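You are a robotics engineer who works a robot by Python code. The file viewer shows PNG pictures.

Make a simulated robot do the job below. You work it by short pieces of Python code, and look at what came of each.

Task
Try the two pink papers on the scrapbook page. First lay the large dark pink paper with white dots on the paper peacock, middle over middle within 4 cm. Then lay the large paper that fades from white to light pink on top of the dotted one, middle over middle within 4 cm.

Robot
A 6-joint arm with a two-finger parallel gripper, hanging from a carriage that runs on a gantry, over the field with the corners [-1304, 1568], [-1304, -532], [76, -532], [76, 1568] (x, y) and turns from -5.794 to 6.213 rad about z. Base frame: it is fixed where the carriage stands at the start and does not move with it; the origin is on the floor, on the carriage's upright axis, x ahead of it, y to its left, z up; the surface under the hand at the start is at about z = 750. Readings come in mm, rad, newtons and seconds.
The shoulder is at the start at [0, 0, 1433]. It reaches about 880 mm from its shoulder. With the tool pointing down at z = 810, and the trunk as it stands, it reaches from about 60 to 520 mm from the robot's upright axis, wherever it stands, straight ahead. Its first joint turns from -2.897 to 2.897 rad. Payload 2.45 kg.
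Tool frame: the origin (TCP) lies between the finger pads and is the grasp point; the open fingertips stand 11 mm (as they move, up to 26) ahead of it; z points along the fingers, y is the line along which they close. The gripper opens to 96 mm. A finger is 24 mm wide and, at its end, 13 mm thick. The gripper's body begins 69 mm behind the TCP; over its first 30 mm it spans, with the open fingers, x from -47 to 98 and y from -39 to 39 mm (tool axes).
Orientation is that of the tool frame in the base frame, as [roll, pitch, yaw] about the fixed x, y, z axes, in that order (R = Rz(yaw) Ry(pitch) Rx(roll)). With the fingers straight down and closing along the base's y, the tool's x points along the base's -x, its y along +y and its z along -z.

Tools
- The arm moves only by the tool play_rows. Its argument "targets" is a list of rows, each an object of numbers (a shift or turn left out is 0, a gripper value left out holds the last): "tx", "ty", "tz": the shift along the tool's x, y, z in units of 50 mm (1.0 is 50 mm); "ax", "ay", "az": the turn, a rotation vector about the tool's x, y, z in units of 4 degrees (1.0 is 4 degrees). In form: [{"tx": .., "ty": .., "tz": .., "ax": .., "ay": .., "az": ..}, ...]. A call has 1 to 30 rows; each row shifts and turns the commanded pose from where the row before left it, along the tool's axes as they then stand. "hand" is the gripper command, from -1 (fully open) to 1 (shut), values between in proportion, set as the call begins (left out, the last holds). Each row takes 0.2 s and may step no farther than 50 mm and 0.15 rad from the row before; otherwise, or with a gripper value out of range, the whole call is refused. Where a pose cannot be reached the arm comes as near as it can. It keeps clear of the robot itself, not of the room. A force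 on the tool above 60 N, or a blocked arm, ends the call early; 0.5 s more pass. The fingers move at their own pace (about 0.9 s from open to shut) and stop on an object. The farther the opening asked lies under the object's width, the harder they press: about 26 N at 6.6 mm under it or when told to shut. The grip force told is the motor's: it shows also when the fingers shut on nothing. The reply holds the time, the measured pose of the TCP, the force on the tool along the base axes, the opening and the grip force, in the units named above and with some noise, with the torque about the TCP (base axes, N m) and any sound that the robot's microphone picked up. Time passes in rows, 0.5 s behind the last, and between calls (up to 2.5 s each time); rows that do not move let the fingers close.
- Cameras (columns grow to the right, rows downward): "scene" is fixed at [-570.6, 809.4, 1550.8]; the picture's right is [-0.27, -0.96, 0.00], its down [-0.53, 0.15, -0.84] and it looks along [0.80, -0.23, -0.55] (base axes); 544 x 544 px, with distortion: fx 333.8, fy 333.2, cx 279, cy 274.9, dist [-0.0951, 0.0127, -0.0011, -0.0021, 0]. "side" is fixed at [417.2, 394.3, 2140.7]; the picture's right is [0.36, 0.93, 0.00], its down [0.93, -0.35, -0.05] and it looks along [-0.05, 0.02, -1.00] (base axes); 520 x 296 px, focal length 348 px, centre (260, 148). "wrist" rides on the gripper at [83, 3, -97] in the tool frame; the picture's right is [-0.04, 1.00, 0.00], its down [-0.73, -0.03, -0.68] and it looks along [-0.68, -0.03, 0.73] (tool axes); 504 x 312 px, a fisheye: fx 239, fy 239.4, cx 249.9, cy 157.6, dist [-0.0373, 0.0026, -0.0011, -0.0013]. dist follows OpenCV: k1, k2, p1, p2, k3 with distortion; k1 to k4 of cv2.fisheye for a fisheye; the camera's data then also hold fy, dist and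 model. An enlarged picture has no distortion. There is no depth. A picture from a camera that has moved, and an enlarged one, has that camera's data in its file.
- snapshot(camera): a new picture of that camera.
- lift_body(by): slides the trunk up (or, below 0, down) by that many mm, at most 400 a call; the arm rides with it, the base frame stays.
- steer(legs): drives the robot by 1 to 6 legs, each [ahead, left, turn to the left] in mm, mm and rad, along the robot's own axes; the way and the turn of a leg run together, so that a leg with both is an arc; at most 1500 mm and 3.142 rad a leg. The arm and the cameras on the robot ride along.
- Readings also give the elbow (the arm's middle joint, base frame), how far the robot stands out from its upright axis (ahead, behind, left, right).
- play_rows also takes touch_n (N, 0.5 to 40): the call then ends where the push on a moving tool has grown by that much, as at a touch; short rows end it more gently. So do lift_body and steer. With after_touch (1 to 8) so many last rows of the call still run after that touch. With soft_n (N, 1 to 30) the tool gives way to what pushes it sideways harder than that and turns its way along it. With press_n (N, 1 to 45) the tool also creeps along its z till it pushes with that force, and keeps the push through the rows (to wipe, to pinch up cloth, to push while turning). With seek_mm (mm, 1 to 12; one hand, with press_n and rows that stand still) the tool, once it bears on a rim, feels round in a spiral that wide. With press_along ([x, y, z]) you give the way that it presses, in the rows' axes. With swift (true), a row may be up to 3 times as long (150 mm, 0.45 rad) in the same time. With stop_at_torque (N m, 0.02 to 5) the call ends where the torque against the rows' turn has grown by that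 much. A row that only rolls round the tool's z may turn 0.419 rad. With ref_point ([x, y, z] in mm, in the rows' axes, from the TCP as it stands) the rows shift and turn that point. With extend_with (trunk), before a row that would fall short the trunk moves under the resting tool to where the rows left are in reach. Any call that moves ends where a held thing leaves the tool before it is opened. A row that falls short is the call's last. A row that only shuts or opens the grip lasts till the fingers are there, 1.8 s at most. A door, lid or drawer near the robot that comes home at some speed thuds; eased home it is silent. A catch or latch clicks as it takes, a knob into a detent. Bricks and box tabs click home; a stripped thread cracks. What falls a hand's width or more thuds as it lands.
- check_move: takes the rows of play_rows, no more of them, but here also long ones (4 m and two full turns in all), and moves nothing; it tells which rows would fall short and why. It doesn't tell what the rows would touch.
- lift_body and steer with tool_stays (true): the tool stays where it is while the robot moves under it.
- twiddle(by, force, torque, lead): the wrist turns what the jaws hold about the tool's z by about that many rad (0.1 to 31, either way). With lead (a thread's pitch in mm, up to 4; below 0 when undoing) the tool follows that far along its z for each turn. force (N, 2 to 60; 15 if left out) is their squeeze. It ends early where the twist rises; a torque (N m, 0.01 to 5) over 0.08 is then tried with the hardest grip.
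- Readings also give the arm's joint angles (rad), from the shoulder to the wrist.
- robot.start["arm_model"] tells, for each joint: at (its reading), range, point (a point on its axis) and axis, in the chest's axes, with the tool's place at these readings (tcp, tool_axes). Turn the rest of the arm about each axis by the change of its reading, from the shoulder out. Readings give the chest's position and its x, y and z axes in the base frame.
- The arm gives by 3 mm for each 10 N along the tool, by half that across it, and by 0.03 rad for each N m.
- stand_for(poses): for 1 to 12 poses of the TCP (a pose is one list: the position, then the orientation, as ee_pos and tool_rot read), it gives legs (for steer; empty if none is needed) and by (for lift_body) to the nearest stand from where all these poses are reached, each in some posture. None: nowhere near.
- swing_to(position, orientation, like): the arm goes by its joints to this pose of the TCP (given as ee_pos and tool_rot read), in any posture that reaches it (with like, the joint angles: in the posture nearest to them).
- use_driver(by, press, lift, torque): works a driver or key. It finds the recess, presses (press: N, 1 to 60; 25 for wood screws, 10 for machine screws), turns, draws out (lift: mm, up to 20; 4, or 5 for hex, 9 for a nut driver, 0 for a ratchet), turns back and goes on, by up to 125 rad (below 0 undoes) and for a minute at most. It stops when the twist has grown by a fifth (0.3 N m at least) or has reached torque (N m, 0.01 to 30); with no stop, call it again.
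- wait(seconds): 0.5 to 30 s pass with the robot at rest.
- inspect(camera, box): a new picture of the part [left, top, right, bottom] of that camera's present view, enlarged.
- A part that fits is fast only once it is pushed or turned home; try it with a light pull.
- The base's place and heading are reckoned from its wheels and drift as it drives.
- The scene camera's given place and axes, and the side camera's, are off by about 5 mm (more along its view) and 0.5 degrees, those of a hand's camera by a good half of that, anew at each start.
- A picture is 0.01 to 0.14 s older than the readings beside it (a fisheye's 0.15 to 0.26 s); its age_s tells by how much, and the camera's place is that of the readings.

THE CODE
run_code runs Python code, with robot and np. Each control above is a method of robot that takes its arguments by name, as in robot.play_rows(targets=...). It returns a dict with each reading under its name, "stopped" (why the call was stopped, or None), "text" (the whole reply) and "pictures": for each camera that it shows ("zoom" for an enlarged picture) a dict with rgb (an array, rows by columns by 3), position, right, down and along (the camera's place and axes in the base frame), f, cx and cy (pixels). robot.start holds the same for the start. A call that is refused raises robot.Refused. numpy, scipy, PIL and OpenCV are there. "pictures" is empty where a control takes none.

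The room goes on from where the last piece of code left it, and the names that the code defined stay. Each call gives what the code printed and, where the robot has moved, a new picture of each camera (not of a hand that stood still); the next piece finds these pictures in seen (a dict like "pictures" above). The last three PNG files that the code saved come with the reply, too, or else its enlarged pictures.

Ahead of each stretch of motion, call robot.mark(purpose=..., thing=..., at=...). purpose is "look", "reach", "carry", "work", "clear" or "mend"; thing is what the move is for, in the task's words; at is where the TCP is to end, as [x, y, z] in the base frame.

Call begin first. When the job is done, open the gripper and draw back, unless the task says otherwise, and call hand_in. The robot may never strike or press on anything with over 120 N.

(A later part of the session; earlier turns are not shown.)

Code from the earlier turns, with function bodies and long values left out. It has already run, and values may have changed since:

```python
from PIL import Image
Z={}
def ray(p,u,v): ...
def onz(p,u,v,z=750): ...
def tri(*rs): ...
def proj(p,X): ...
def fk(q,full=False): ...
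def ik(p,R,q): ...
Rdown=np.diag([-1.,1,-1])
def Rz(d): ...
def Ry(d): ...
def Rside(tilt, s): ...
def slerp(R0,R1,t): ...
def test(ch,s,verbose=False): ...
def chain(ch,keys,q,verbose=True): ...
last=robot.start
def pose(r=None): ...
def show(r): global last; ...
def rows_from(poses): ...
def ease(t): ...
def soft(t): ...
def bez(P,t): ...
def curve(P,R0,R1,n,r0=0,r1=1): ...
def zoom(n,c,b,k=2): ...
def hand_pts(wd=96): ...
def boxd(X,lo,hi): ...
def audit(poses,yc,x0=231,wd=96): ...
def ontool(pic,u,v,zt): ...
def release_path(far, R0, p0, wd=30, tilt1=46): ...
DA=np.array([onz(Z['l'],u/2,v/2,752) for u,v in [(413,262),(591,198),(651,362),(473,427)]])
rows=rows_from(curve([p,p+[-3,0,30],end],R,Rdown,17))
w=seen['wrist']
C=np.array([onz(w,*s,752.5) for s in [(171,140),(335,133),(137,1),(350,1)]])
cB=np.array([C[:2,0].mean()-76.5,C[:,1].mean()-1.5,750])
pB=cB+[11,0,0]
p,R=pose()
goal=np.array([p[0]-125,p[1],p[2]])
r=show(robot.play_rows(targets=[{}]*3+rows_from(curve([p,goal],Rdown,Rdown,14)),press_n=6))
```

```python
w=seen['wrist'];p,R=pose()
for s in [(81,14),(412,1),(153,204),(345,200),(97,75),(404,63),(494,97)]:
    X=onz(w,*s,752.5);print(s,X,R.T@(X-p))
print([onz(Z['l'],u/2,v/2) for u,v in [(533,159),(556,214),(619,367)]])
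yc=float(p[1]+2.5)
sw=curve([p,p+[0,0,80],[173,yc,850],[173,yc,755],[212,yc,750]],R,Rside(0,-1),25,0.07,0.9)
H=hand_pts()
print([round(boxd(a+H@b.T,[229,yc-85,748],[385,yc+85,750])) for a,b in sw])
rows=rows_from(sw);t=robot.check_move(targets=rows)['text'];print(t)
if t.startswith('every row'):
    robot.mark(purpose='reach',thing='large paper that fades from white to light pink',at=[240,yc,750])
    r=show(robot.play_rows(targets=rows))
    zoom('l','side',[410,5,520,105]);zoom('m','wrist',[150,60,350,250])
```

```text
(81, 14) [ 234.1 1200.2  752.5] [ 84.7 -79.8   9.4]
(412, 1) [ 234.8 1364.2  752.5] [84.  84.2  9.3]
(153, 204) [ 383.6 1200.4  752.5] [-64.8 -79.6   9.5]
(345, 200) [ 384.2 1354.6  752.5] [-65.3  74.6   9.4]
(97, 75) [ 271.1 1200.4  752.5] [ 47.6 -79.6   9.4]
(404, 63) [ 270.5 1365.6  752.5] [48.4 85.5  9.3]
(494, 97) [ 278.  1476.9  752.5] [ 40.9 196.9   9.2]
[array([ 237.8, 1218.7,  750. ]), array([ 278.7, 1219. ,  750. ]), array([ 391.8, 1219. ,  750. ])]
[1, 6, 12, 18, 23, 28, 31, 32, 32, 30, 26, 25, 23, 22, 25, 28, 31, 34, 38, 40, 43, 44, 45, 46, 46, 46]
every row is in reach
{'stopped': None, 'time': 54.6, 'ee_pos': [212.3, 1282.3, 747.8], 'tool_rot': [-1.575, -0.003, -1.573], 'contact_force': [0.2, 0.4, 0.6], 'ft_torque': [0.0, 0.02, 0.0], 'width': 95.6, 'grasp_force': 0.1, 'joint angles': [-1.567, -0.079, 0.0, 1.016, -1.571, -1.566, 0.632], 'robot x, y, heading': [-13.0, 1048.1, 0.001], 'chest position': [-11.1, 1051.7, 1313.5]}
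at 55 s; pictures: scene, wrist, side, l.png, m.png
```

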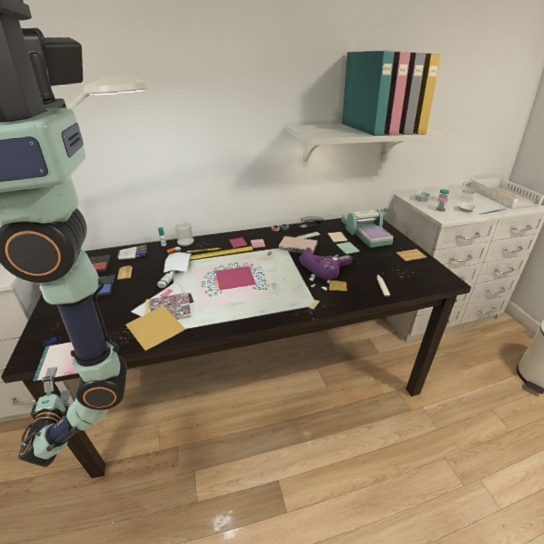

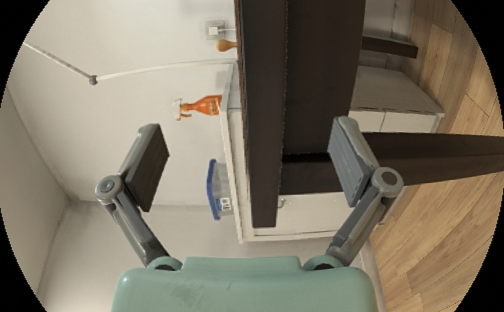

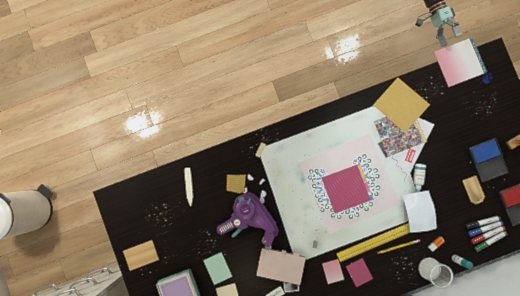

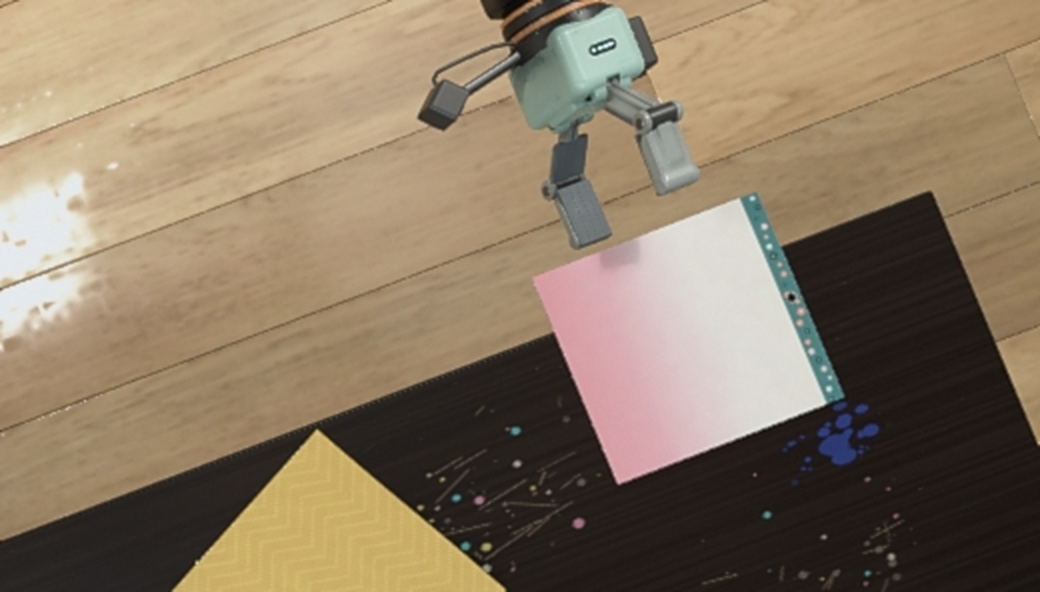

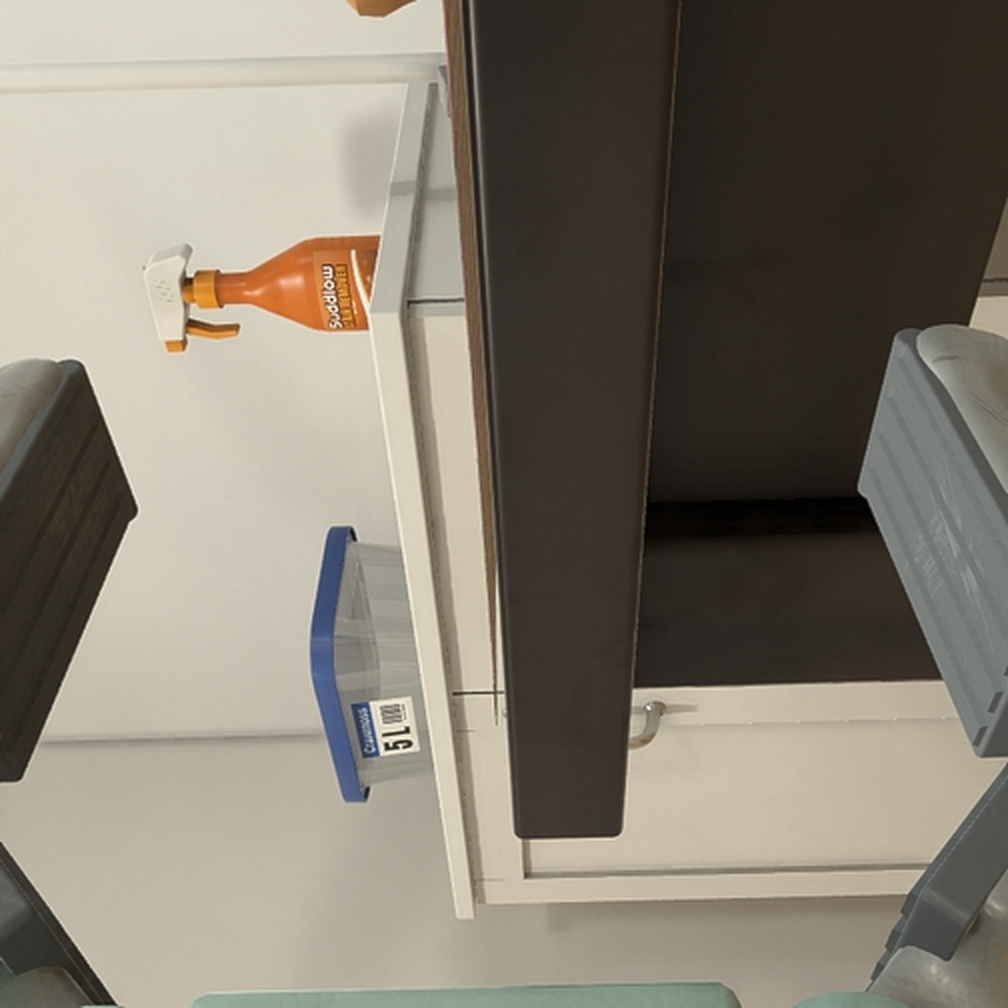

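```python
p,R=pose()
tip=p+R@[0,48,11]
lo=onz(Z['l'],593/2,243/2,tip[2]);offB=tip-lo;print('side offset',offB)
Cs=np.array([onz(Z['l'],u/2,v/2)+offB for u,v in [(533,277),(756,192),(844,397),(619,485),(556,332),(780,247)]]);print(Cs)
edge=min(Cs[4:,0].mean()-2,275.5)
g=np.array([edge-32,Cs[:4,1].mean(),750.8]);print(g)
r=show(robot.play_rows(targets=rows_from(curve([p,g],R,Rside(0,-1),5)),hand=0.5))
zoom('m','wrist',[180,60,320,200])
```

```text
side offset [ -0.4 -15.6   0. ]
[[ 237.1 1203.2  750. ]
 [ 236.7 1368.7  750. ]
 [ 389.6 1370.1  750. ]
 [ 391.2 1203.4  750. ]
 [ 278.1 1203.4  750. ]
 [ 278.  1369.3  750. ]]
[ 243.5 1286.4  750.8]
{'stopped': None, 'time': 56.0, 'ee_pos': [242.1, 1285.6, 749.0], 'tool_rot': [-1.572, 0.007, -1.574], 'contact_force': [0.4, -0.1, 0.5], 'ft_torque': [0.02, -0.02, 0.01], 'width': 23.7, 'grasp_force': 0.1, 'joint angles': [-1.438, -0.065, 0.0, 1.012, -1.648, -1.461, 0.634], 'robot x, y, heading': [-13.0, 1048.1, 0.001], 'chest position': [-11.2, 1051.7, 1313.5]}
at 56 s; pictures: scene, wrist, side, m.png
```

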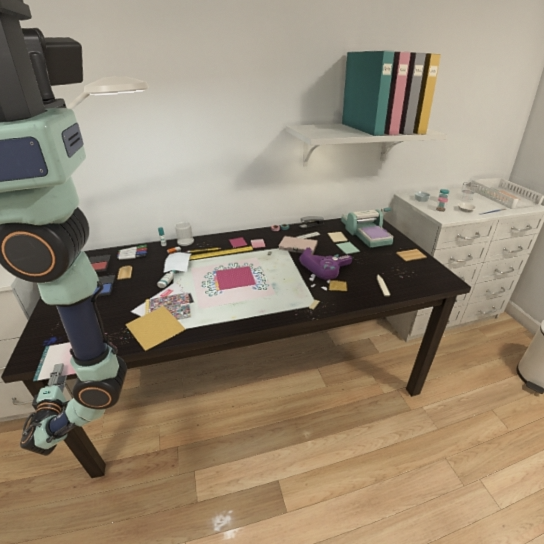

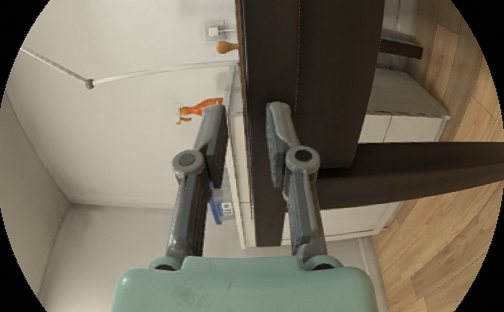

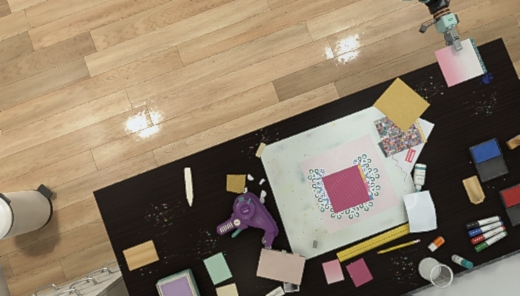

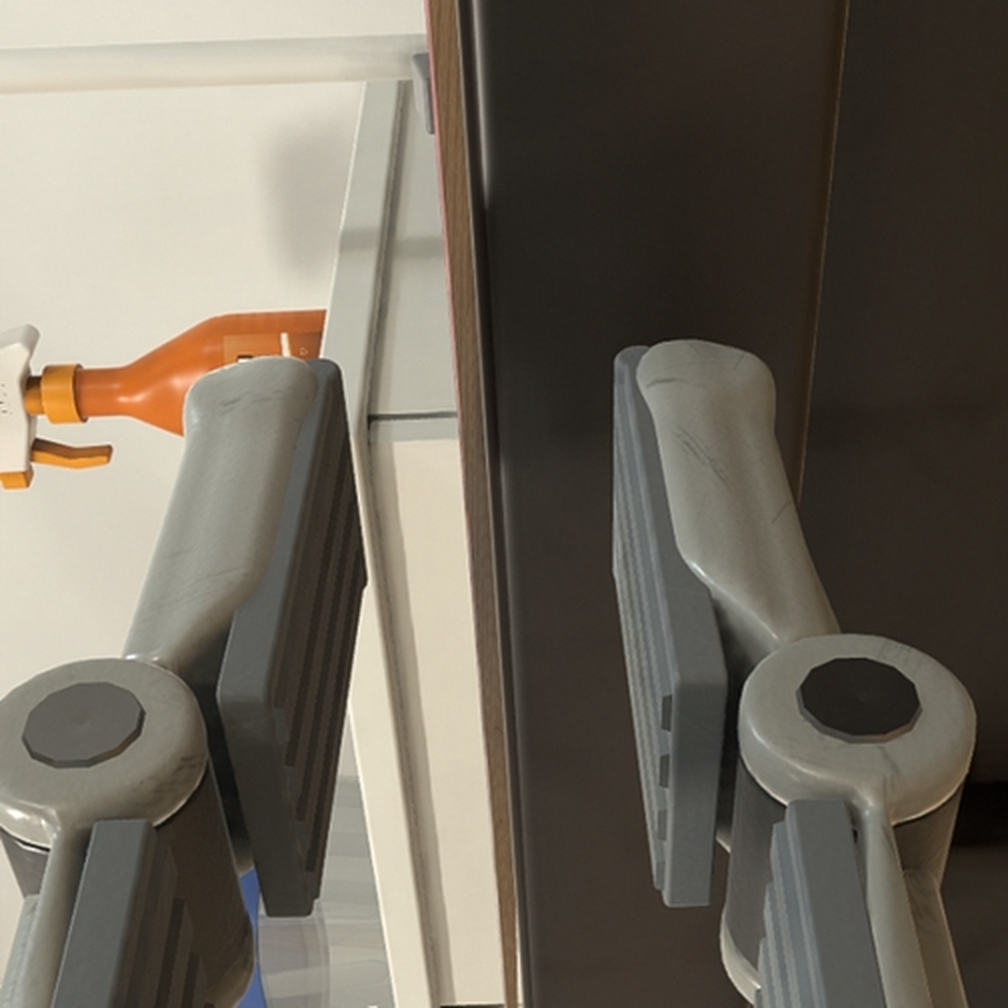

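```python
r=show(robot.play_rows(targets=[{}],hand=1))
p,R=pose()
robot.mark(purpose='carry',thing='large paper that fades from white to light pink',at=[567,672,796])
r=show(robot.play_rows(targets=rows_from(curve([p,p+[0,0,60],p+[15,0,120]],R,R,8))))
zoom('m','wrist',[130,0,370,220]);zoom('k','scene',[105,260,215,370])
```

```text
{'stopped': None, 'time': 56.7, 'ee_pos': [242.2, 1285.8, 749.3], 'tool_rot': [-1.572, 0.007, -1.574], 'contact_force': [-0.5, -1.1, 1.0], 'ft_torque': [0.01, -0.07, 0.01], 'width': 1.7, 'grasp_force': 26.5, 'joint angles': [-1.438, -0.065, 0.0, 1.012, -1.648, -1.463, 0.634], 'robot x, y, heading': [-13.0, 1048.1, 0.001], 'chest position': [-11.1, 1051.7, 1313.5]}
{'stopped': None, 'time': 58.8, 'ee_pos': [256.3, 1287.6, 871.6], 'tool_rot': [-1.574, 0.003, -1.57], 'contact_force': [-0.1, -0.7, -0.1], 'ft_torque': [-0.01, 0.05, -0.01], 'width': 1.7, 'grasp_force': 26.8, 'joint angles': [-1.377, -0.246, 0.0, 1.637, -1.606, -1.379, 0.187], 'robot x, y, heading': [-13.0, 1048.1, 0.001], 'chest position': [-11.2, 1051.7, 1313.5]}
at 59 s; pictures: scene, wrist, side, m.png, k.png
```

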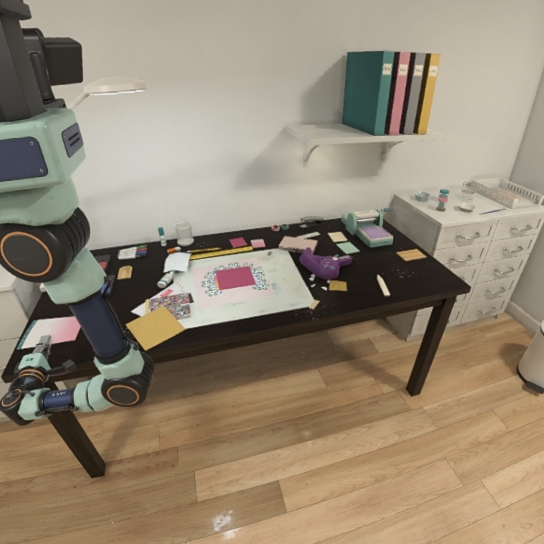

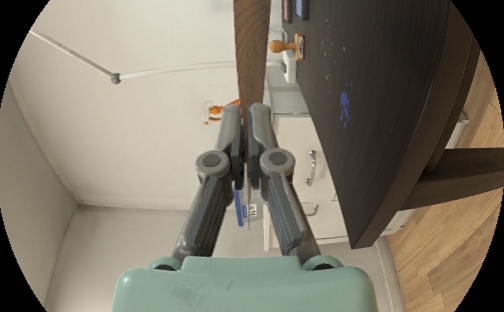

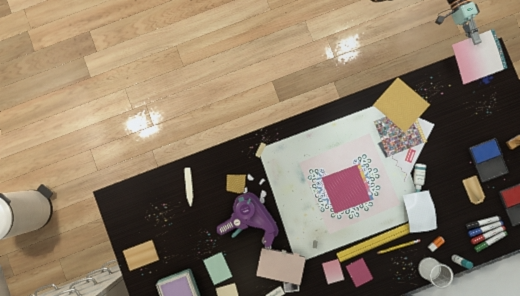

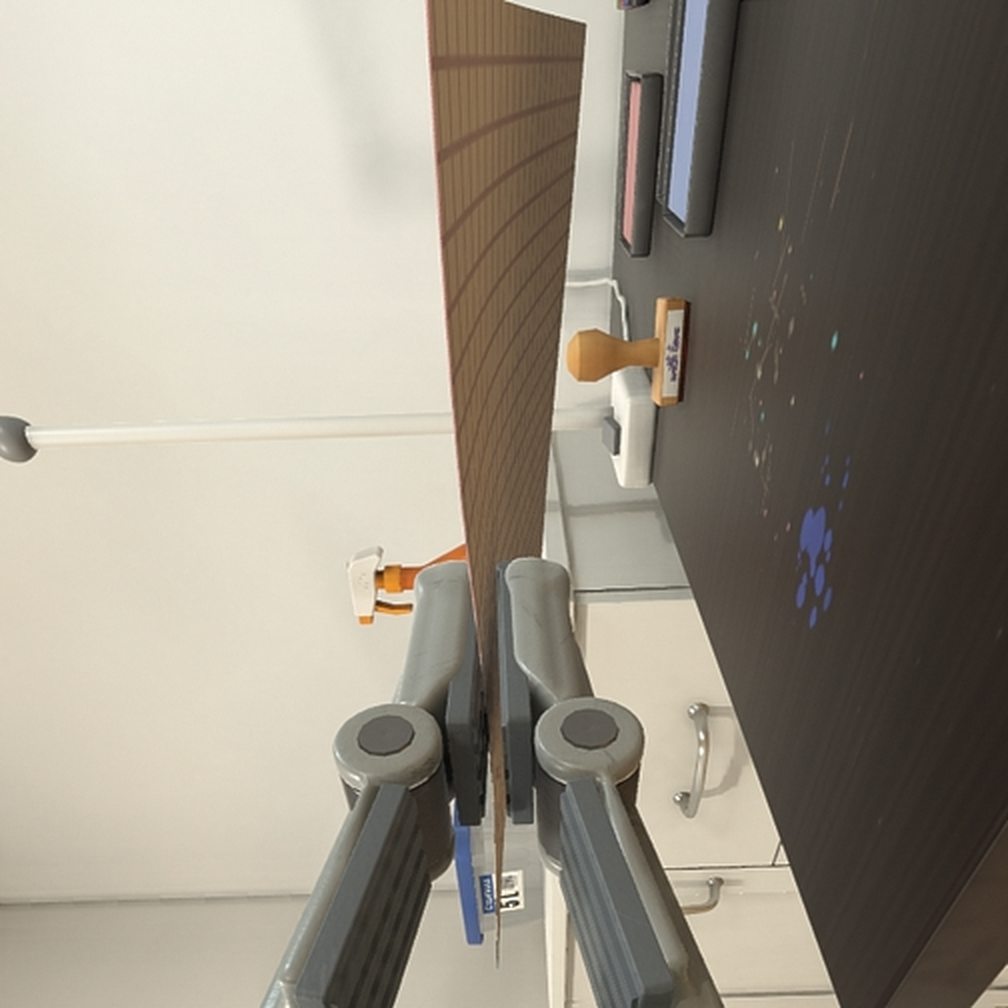

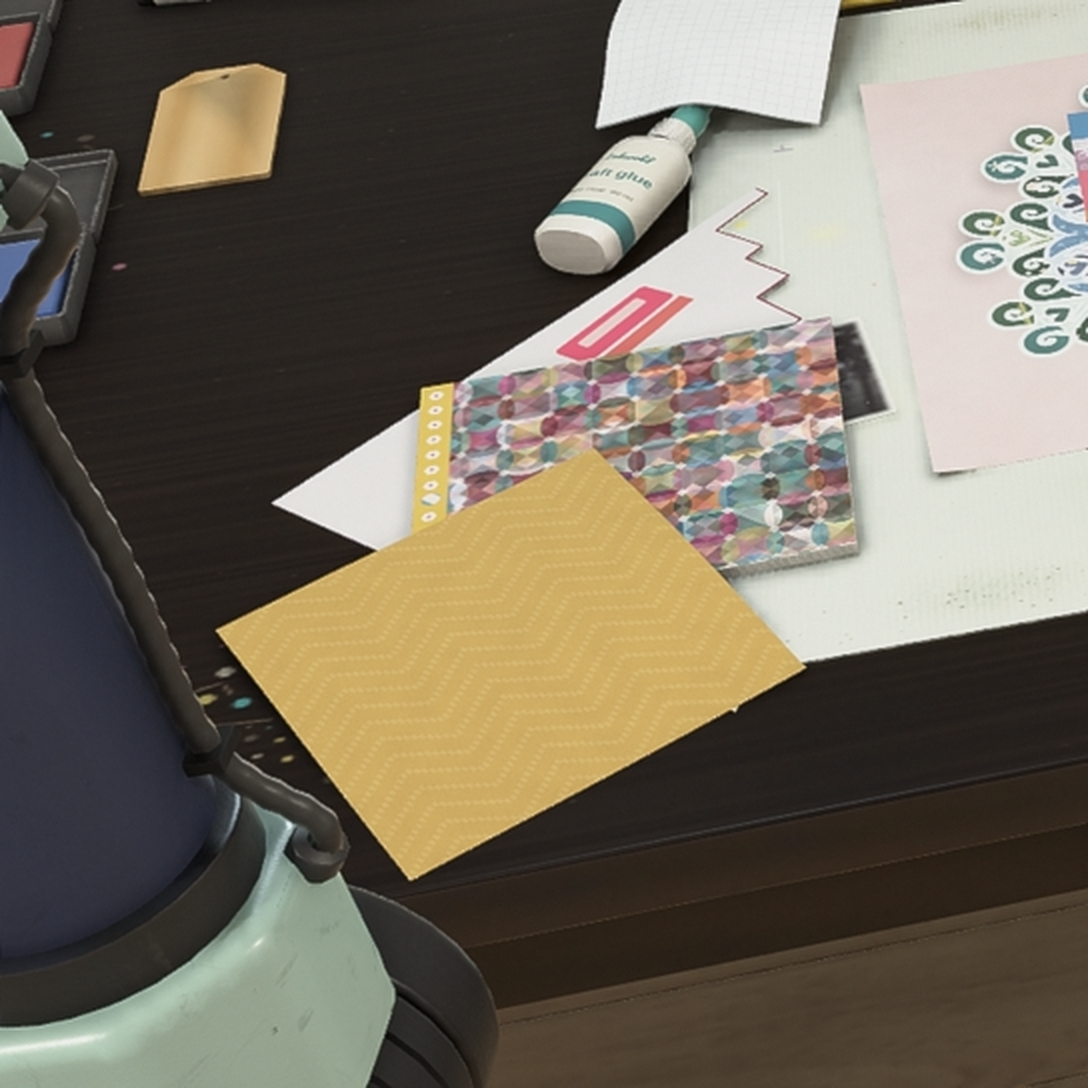

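```python
print('far',ontool(Z['m'],586/2,24/2,145),ontool(Z['m'],542/2,550/2,146),'near',ontool(Z['m'],428/2,0,-6),ontool(Z['m'],497/2,968/2,-5))
show(robot.steer(legs=[[66,-614,0]]))
if not last['stopped']:
    p,R=pose()
    pre=np.array([570,673,848.])
    ps=curve([p,[pre[0]-60,pre[1],p[2]+10],pre],R,Rside(24,-1),12,0.2,1)
    rows=rows_from(ps);t=robot.check_move(targets=rows)['text'];print(t)
    print([round((a+b@[0,28,146])[2]) for a,b in ps])
    if t.startswith('every row'):
        show(robot.play_rows(targets=rows))
        zoom('l','side',[280,120,410,250]);zoom('m','wrist',[130,0,370,220])
```

```text
far [ 86.8  23.1 145. ] [-53.4  12.1 146. ] near [86.4 -3.  -6. ] [-83.6  -4.7  -5. ]
{'stopped': None, 'time': 62.5, 'ee_pos': [323.0, 677.8, 869.7], 'tool_rot': [-1.57, 0.003, -1.567], 'contact_force': [0.3, -0.6, 0.5], 'ft_torque': [0.03, 0.05, 0.0], 'width': 1.7, 'grasp_force': 26.1, 'joint angles': [-1.375, -0.248, 0.0, 1.639, -1.606, -1.377, 0.187], 'robot x, y, heading': [53.8, 437.6, -0.0], 'chest position': [54.5, 440.3, 1313.4]}
every row is in reach
[842, 843, 843, 842, 838, 830, 821, 810, 799, 787, 777, 769, 763]
{'stopped': None, 'time': 65.4, 'ee_pos': [569.7, 672.7, 848.7], 'tool_rot': [-1.991, 0.002, -1.573], 'contact_force': [-0.5, -0.6, -0.7], 'ft_torque': [0.02, -0.02, -0.04], 'width': 1.7, 'grasp_force': 25.6, 'joint angles': [-0.641, 0.14, 0.0, 1.456, -0.911, -0.768, -0.525], 'robot x, y, heading': [53.8, 437.2, -0.0], 'chest position': [55.1, 440.1, 1312.8]}
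at 66 s; pictures: scene, wrist, side, l.png, m.png
```

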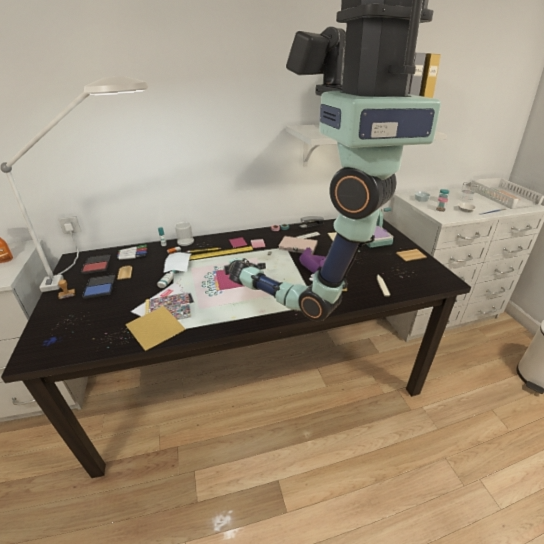

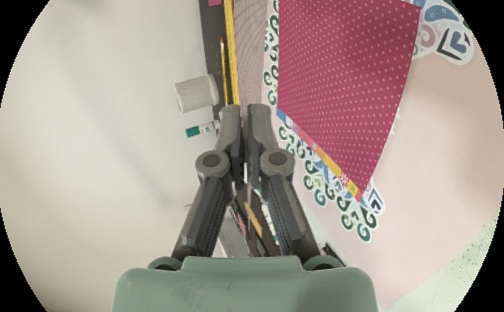

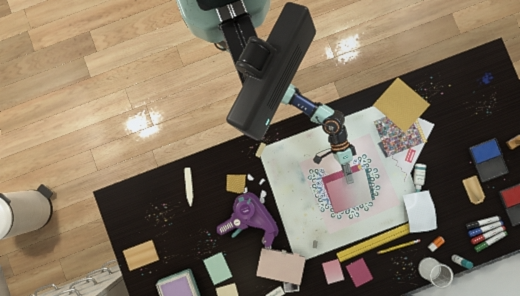

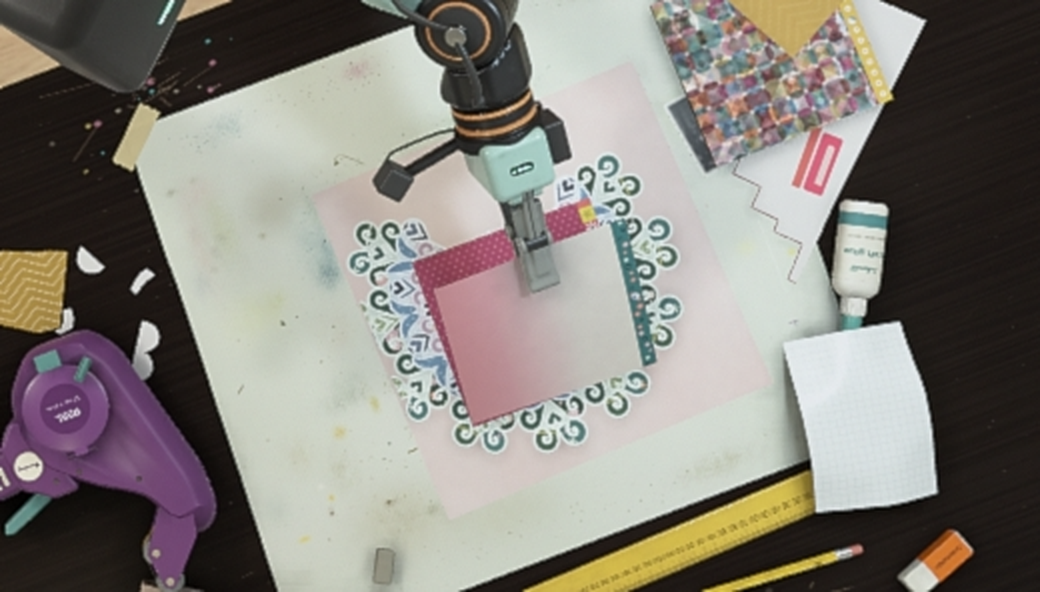

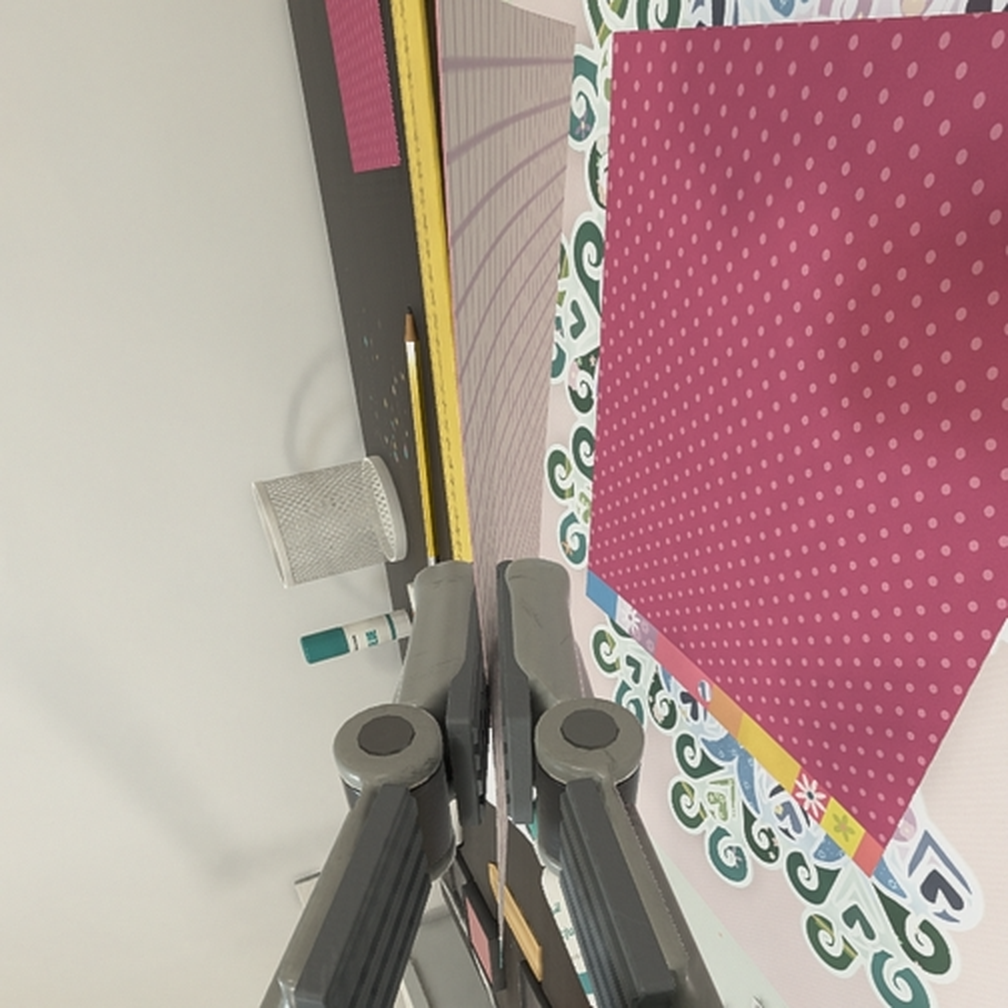

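```python
F=np.array([onz(Z['l'],474/2,422/2,770),onz(Z['l'],655/2,362/2,778)]);print(F,DA[2:])
d=DA[2:].mean(0)-F.mean(0);print(d)
p,R=pose()
tcp=np.array([p[0]+np.clip(d[0]-2,-6,6),p[1]+np.clip(d[1],-6,6),826.]);print(tcp)
show(robot.play_rows(targets=rows_from(curve([p,tcp],R,Rside(24,-1),4))))
ps,out=release_path(np.array([702,671,752.]),Rside(24,-1),tcp)
r=show(robot.play_rows(targets=[{}]+rows_from(ps),hand=0.375))
zoom('l','side',[280,120,410,250]);zoom('m','wrist',[130,0,370,220])
```

```text
[[692.3 602.4 770. ]
 [698.3 764.2 778. ]] [[702.5 768.  752. ]
 [699.6 602.7 752. ]]
[  5.7   2.1 -22. ]
[573.4 674.8 826. ]
{'stopped': None, 'time': 67.2, 'ee_pos': [574.2, 674.0, 825.0], 'tool_rot': [-1.991, 0.002, -1.573], 'contact_force': [-0.5, 0.1, -0.7], 'ft_torque': [-0.01, -0.01, -0.03], 'width': 1.7, 'grasp_force': 25.3, 'joint angles': [-0.635, 0.159, 0.0, 1.356, -0.979, -0.716, -0.433], 'robot x, y, heading': [53.8, 437.2, -0.0], 'chest position': [55.3, 440.2, 1312.8]}
{'stopped': None, 'time': 69.7, 'ee_pos': [569.5, 674.5, 794.2], 'tool_rot': [-2.375, -0.003, -1.57], 'contact_force': [0.1, 0.7, 0.1], 'ft_torque': [-0.01, 0.02, -0.01], 'width': 29.4, 'grasp_force': 0.0, 'joint angles': [-0.576, 0.255, 0.0, 1.353, -0.473, -0.983, -0.859], 'robot x, y, heading': [53.8, 437.2, -0.0], 'chest position': [55.2, 440.1, 1312.8]}
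at 70 s; pictures: scene, wrist, side, l.png, m.png
```

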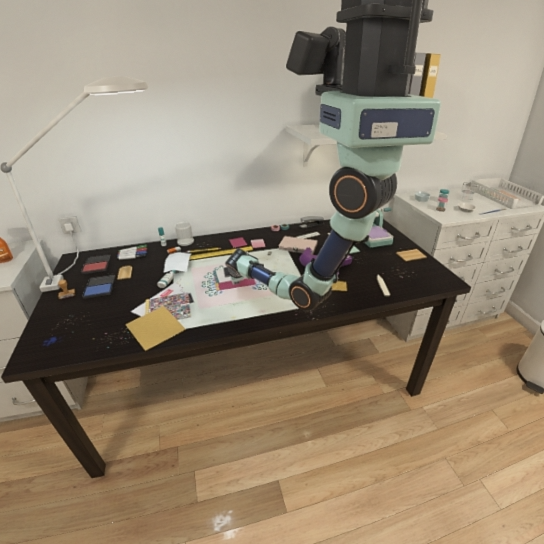

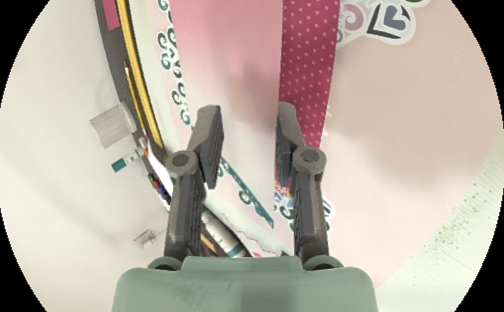

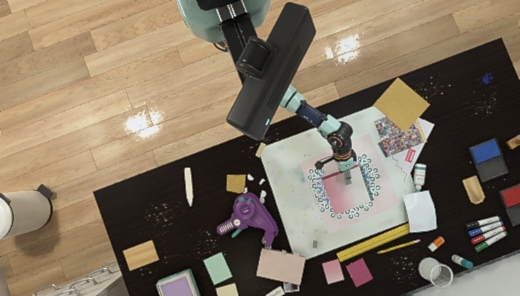

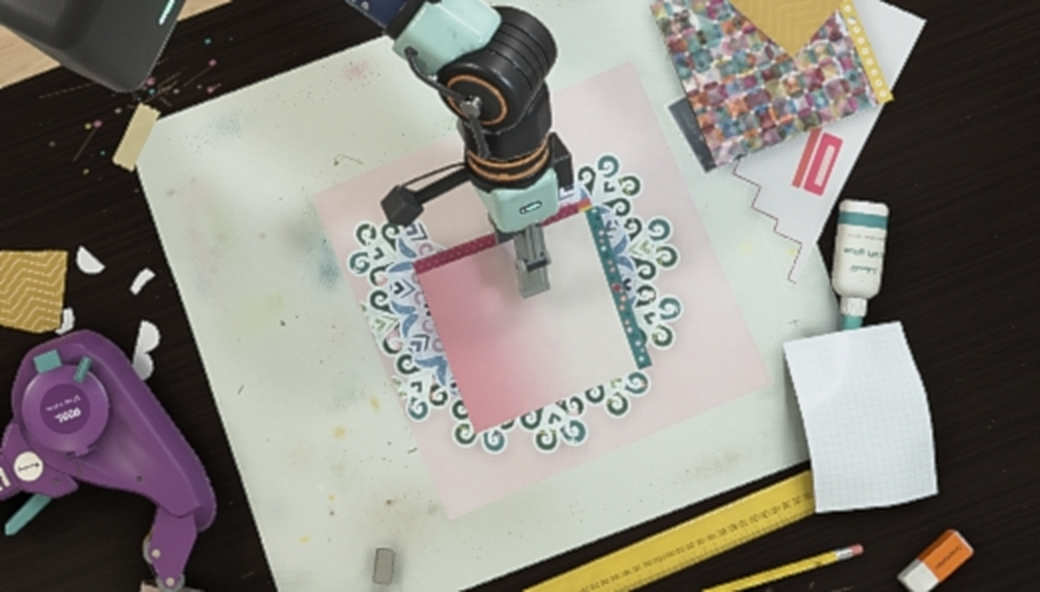

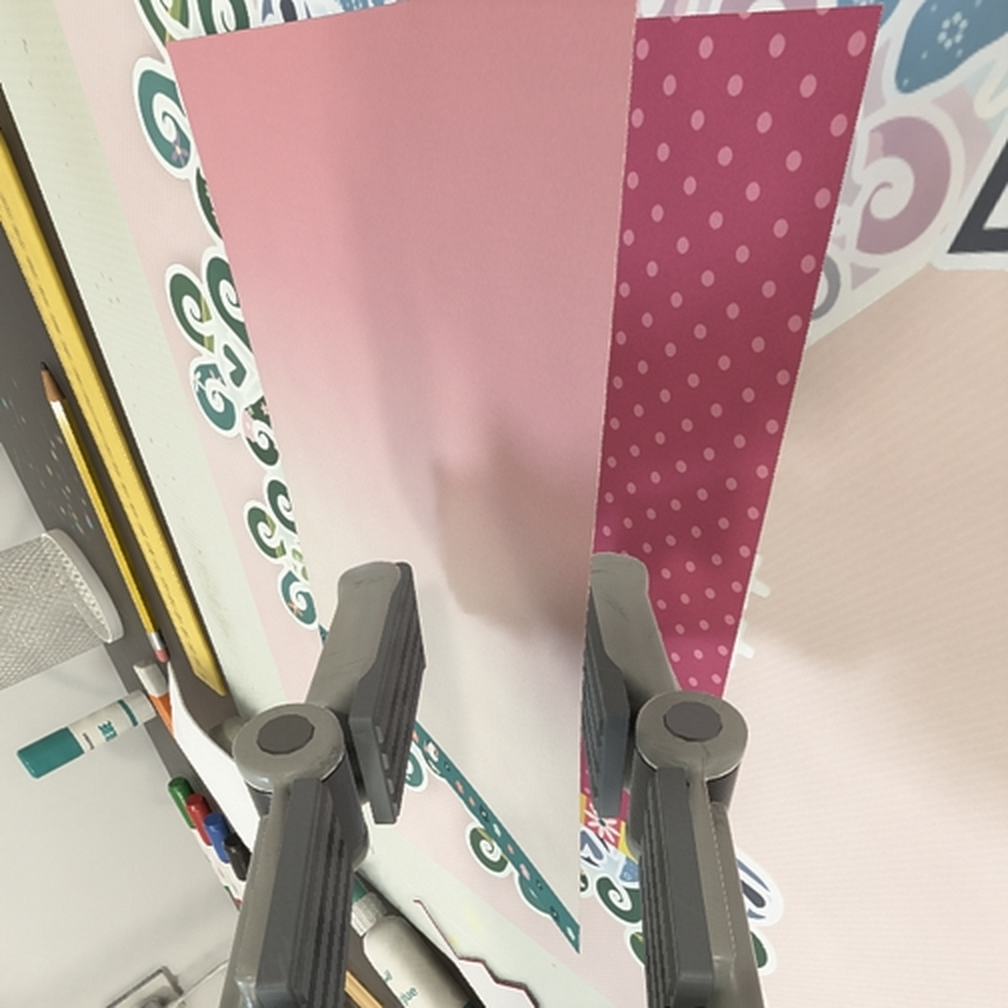

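```python
p,R=pose()
robot.mark(purpose='clear',thing='large paper that fades from white to light pink',at=[430,674,910])
r=show(robot.play_rows(targets=rows_from(curve([p,p+[-40,0,1],p+[-55,0,0],p+[-72,0,24]],R,R,8))))
zoom('l','side',[280,120,410,250])
```

```text
{'stopped': None, 'time': 71.6, 'ee_pos': [497.1, 673.3, 820.2], 'tool_rot': [-2.374, 0.0, -1.567], 'contact_force': [-0.1, 0.1, 0.7], 'ft_torque': [0.0, 0.01, -0.02], 'width': 29.4, 'grasp_force': 0.1, 'joint angles': [-0.681, 0.08, 0.0, 1.662, -0.499, -1.148, -0.826], 'robot x, y, heading': [53.8, 437.2, -0.0], 'chest position': [55.2, 440.2, 1312.8]}
at 72 s; pictures: scene, wrist, side, l.png
```

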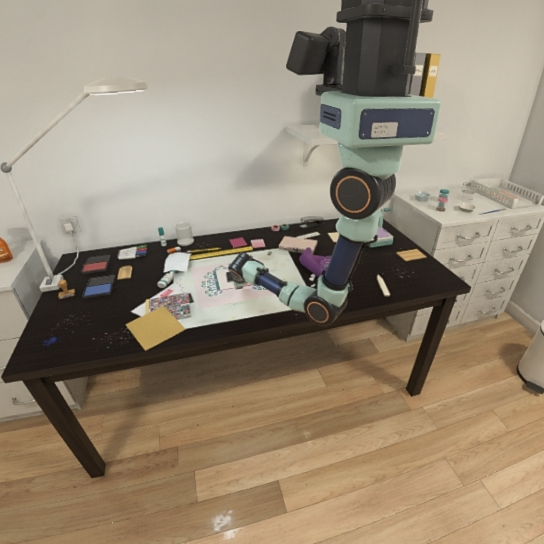

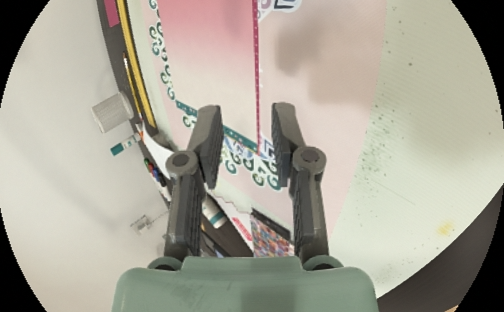

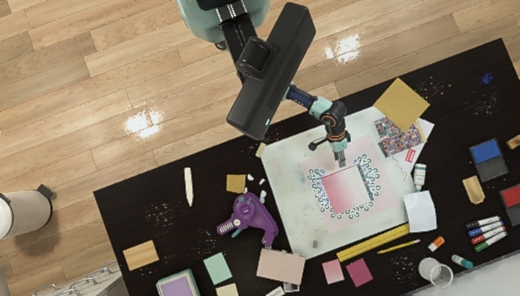

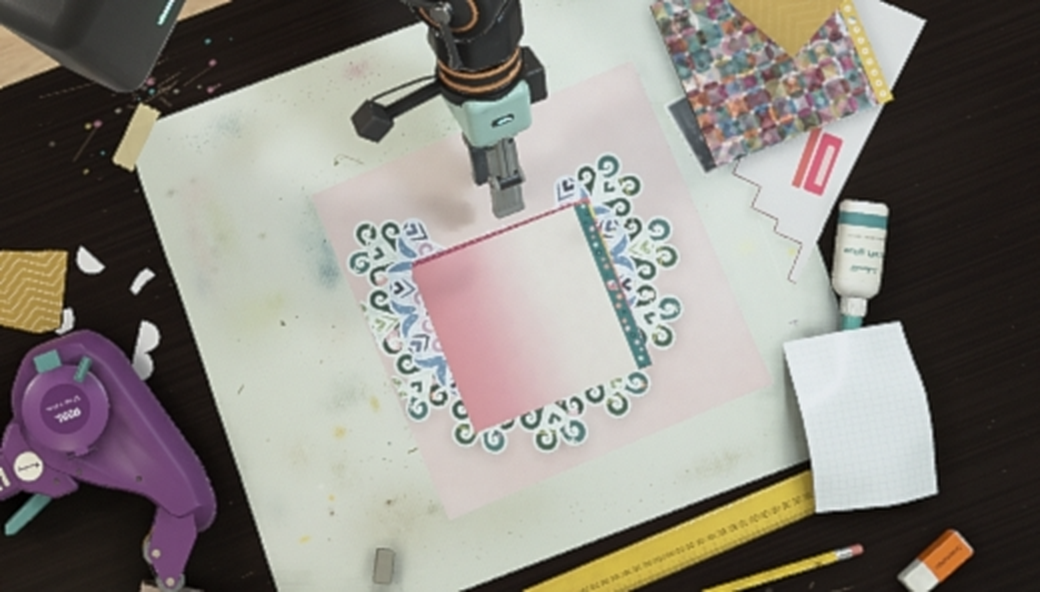

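```python
p,R=pose()
rows=rows_from(curve([p,np.array([430,674,910.])],R,R,6))
t=robot.check_move(targets=rows)['text'];print(t)
if t.startswith('every row'): show(robot.play_rows(targets=rows,hand=-1))
DB=np.array([onz(Z['l'],u/2,v/2,752) for u,v in [(410,268),(587,202),(651,365),(474,432)]])
print('fading',DB.mean(0),'dotted',DA.mean(0),'off',np.linalg.norm(DB.mean(0)-DA.mean(0)),'dotted-peacock',np.linalg.norm(DA.mean(0)[:2]-[624.5,681]),np.linalg.norm(DA.mean(0)[:2]-[627.8,685.1]))
zoom('l','side',[300,145,390,225])
a=robot.snapshot(camera='side')['pictures']['side']['rgb'];b=robot.start['pictures']['side']['rgb']
Image.fromarray(np.vstack([b,a])).resize((1040,1184),Image.LANCZOS).save('cmp.png')
```

```text
every row is in reach
{'stopped': None, 'time': 73.4, 'ee_pos': [428.1, 675.0, 908.5], 'tool_rot': [-2.374, 0.002, -1.567], 'contact_force': [0.2, 1.2, -0.3], 'ft_torque': [0.02, 0.0, 0.03], 'width': 95.9, 'grasp_force': 0.0, 'joint angles': [-0.817, -0.005, 0.0, 2.058, -0.532, -1.482, -0.866], 'robot x, y, heading': [53.8, 437.2, -0.0], 'chest position': [55.2, 440.2, 1312.8]}
fading [628.5 684.5 752. ] dotted [625.4 687.1 752. ] off 4.132996081163102 dotted-peacock 6.192386675445248 3.1546133148383313
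at 73 s; pictures: scene, wrist, side, l.png, cmp.png
```

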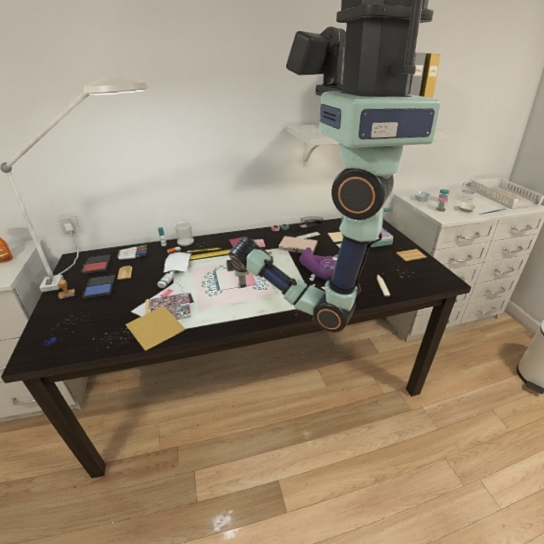

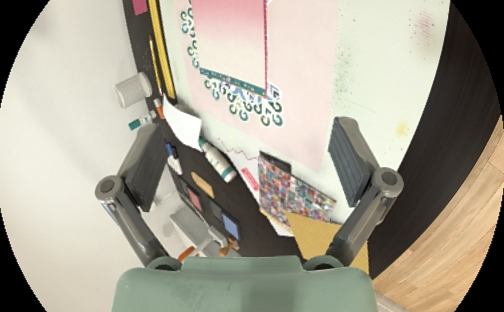

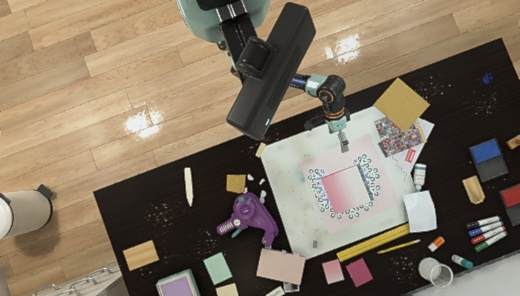

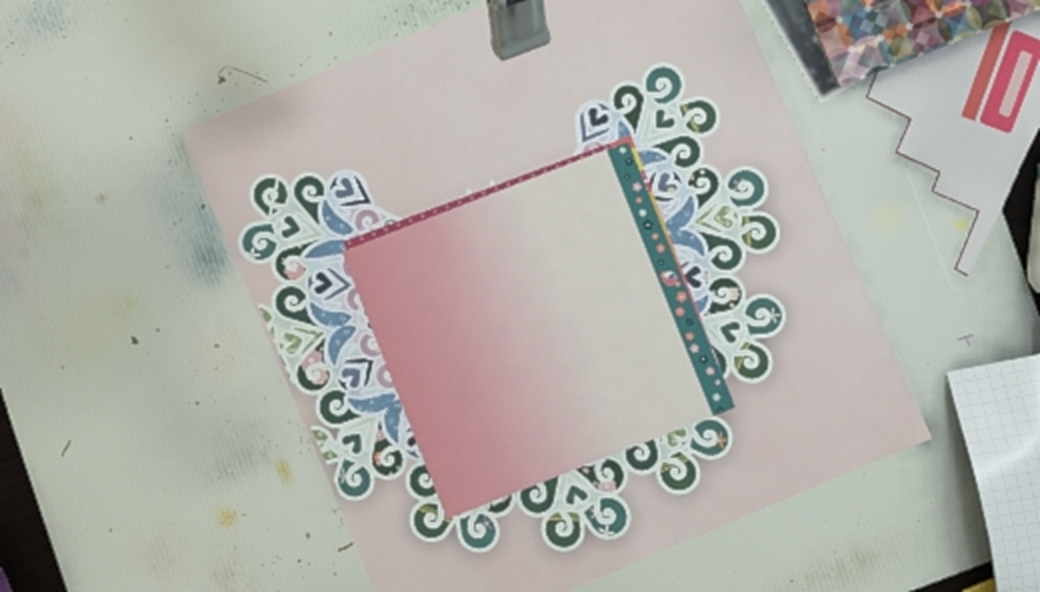

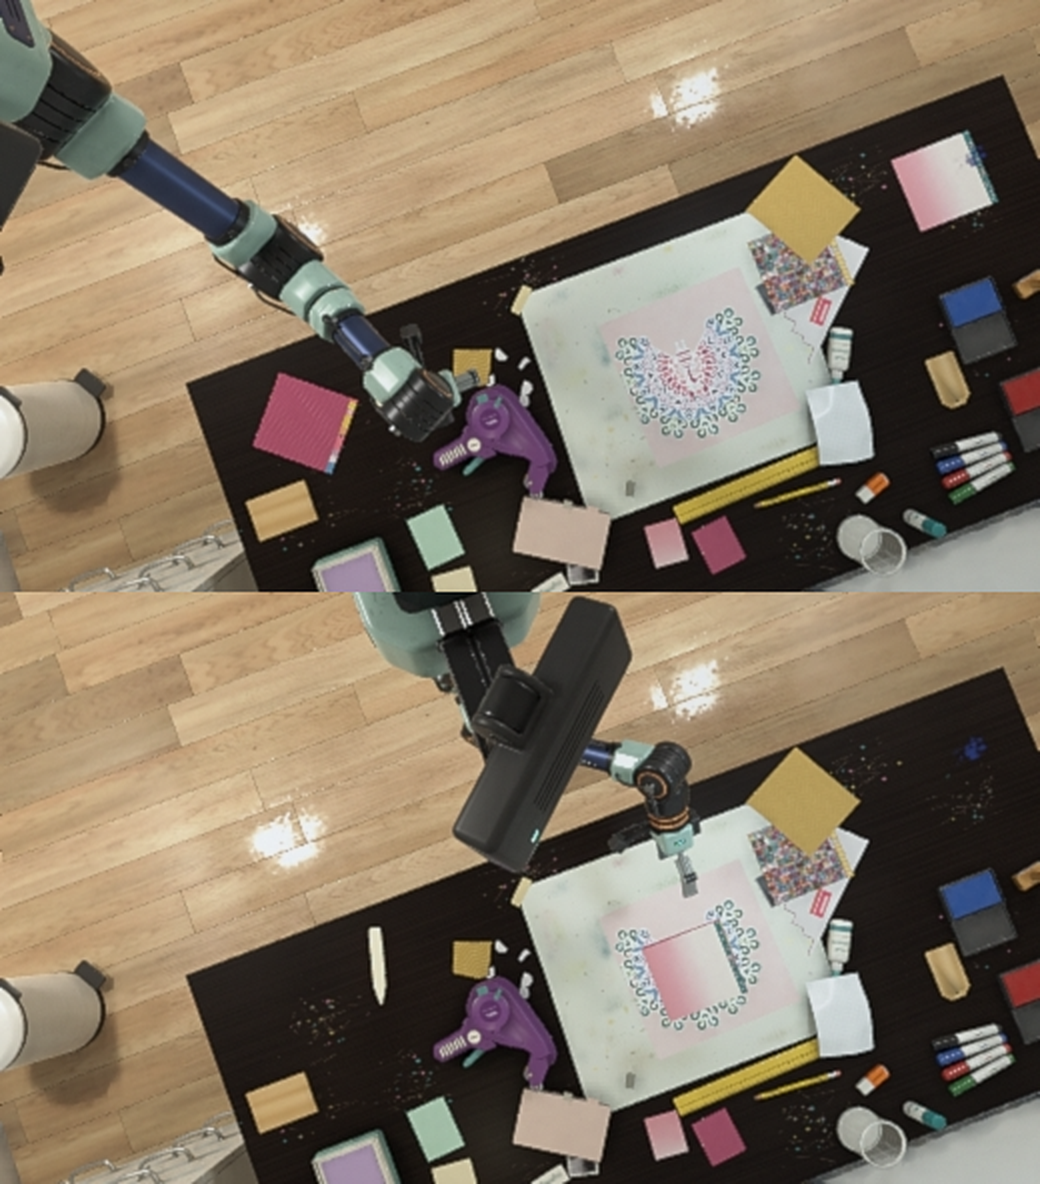

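Request:
hand_in()

```text
Handed in.
```

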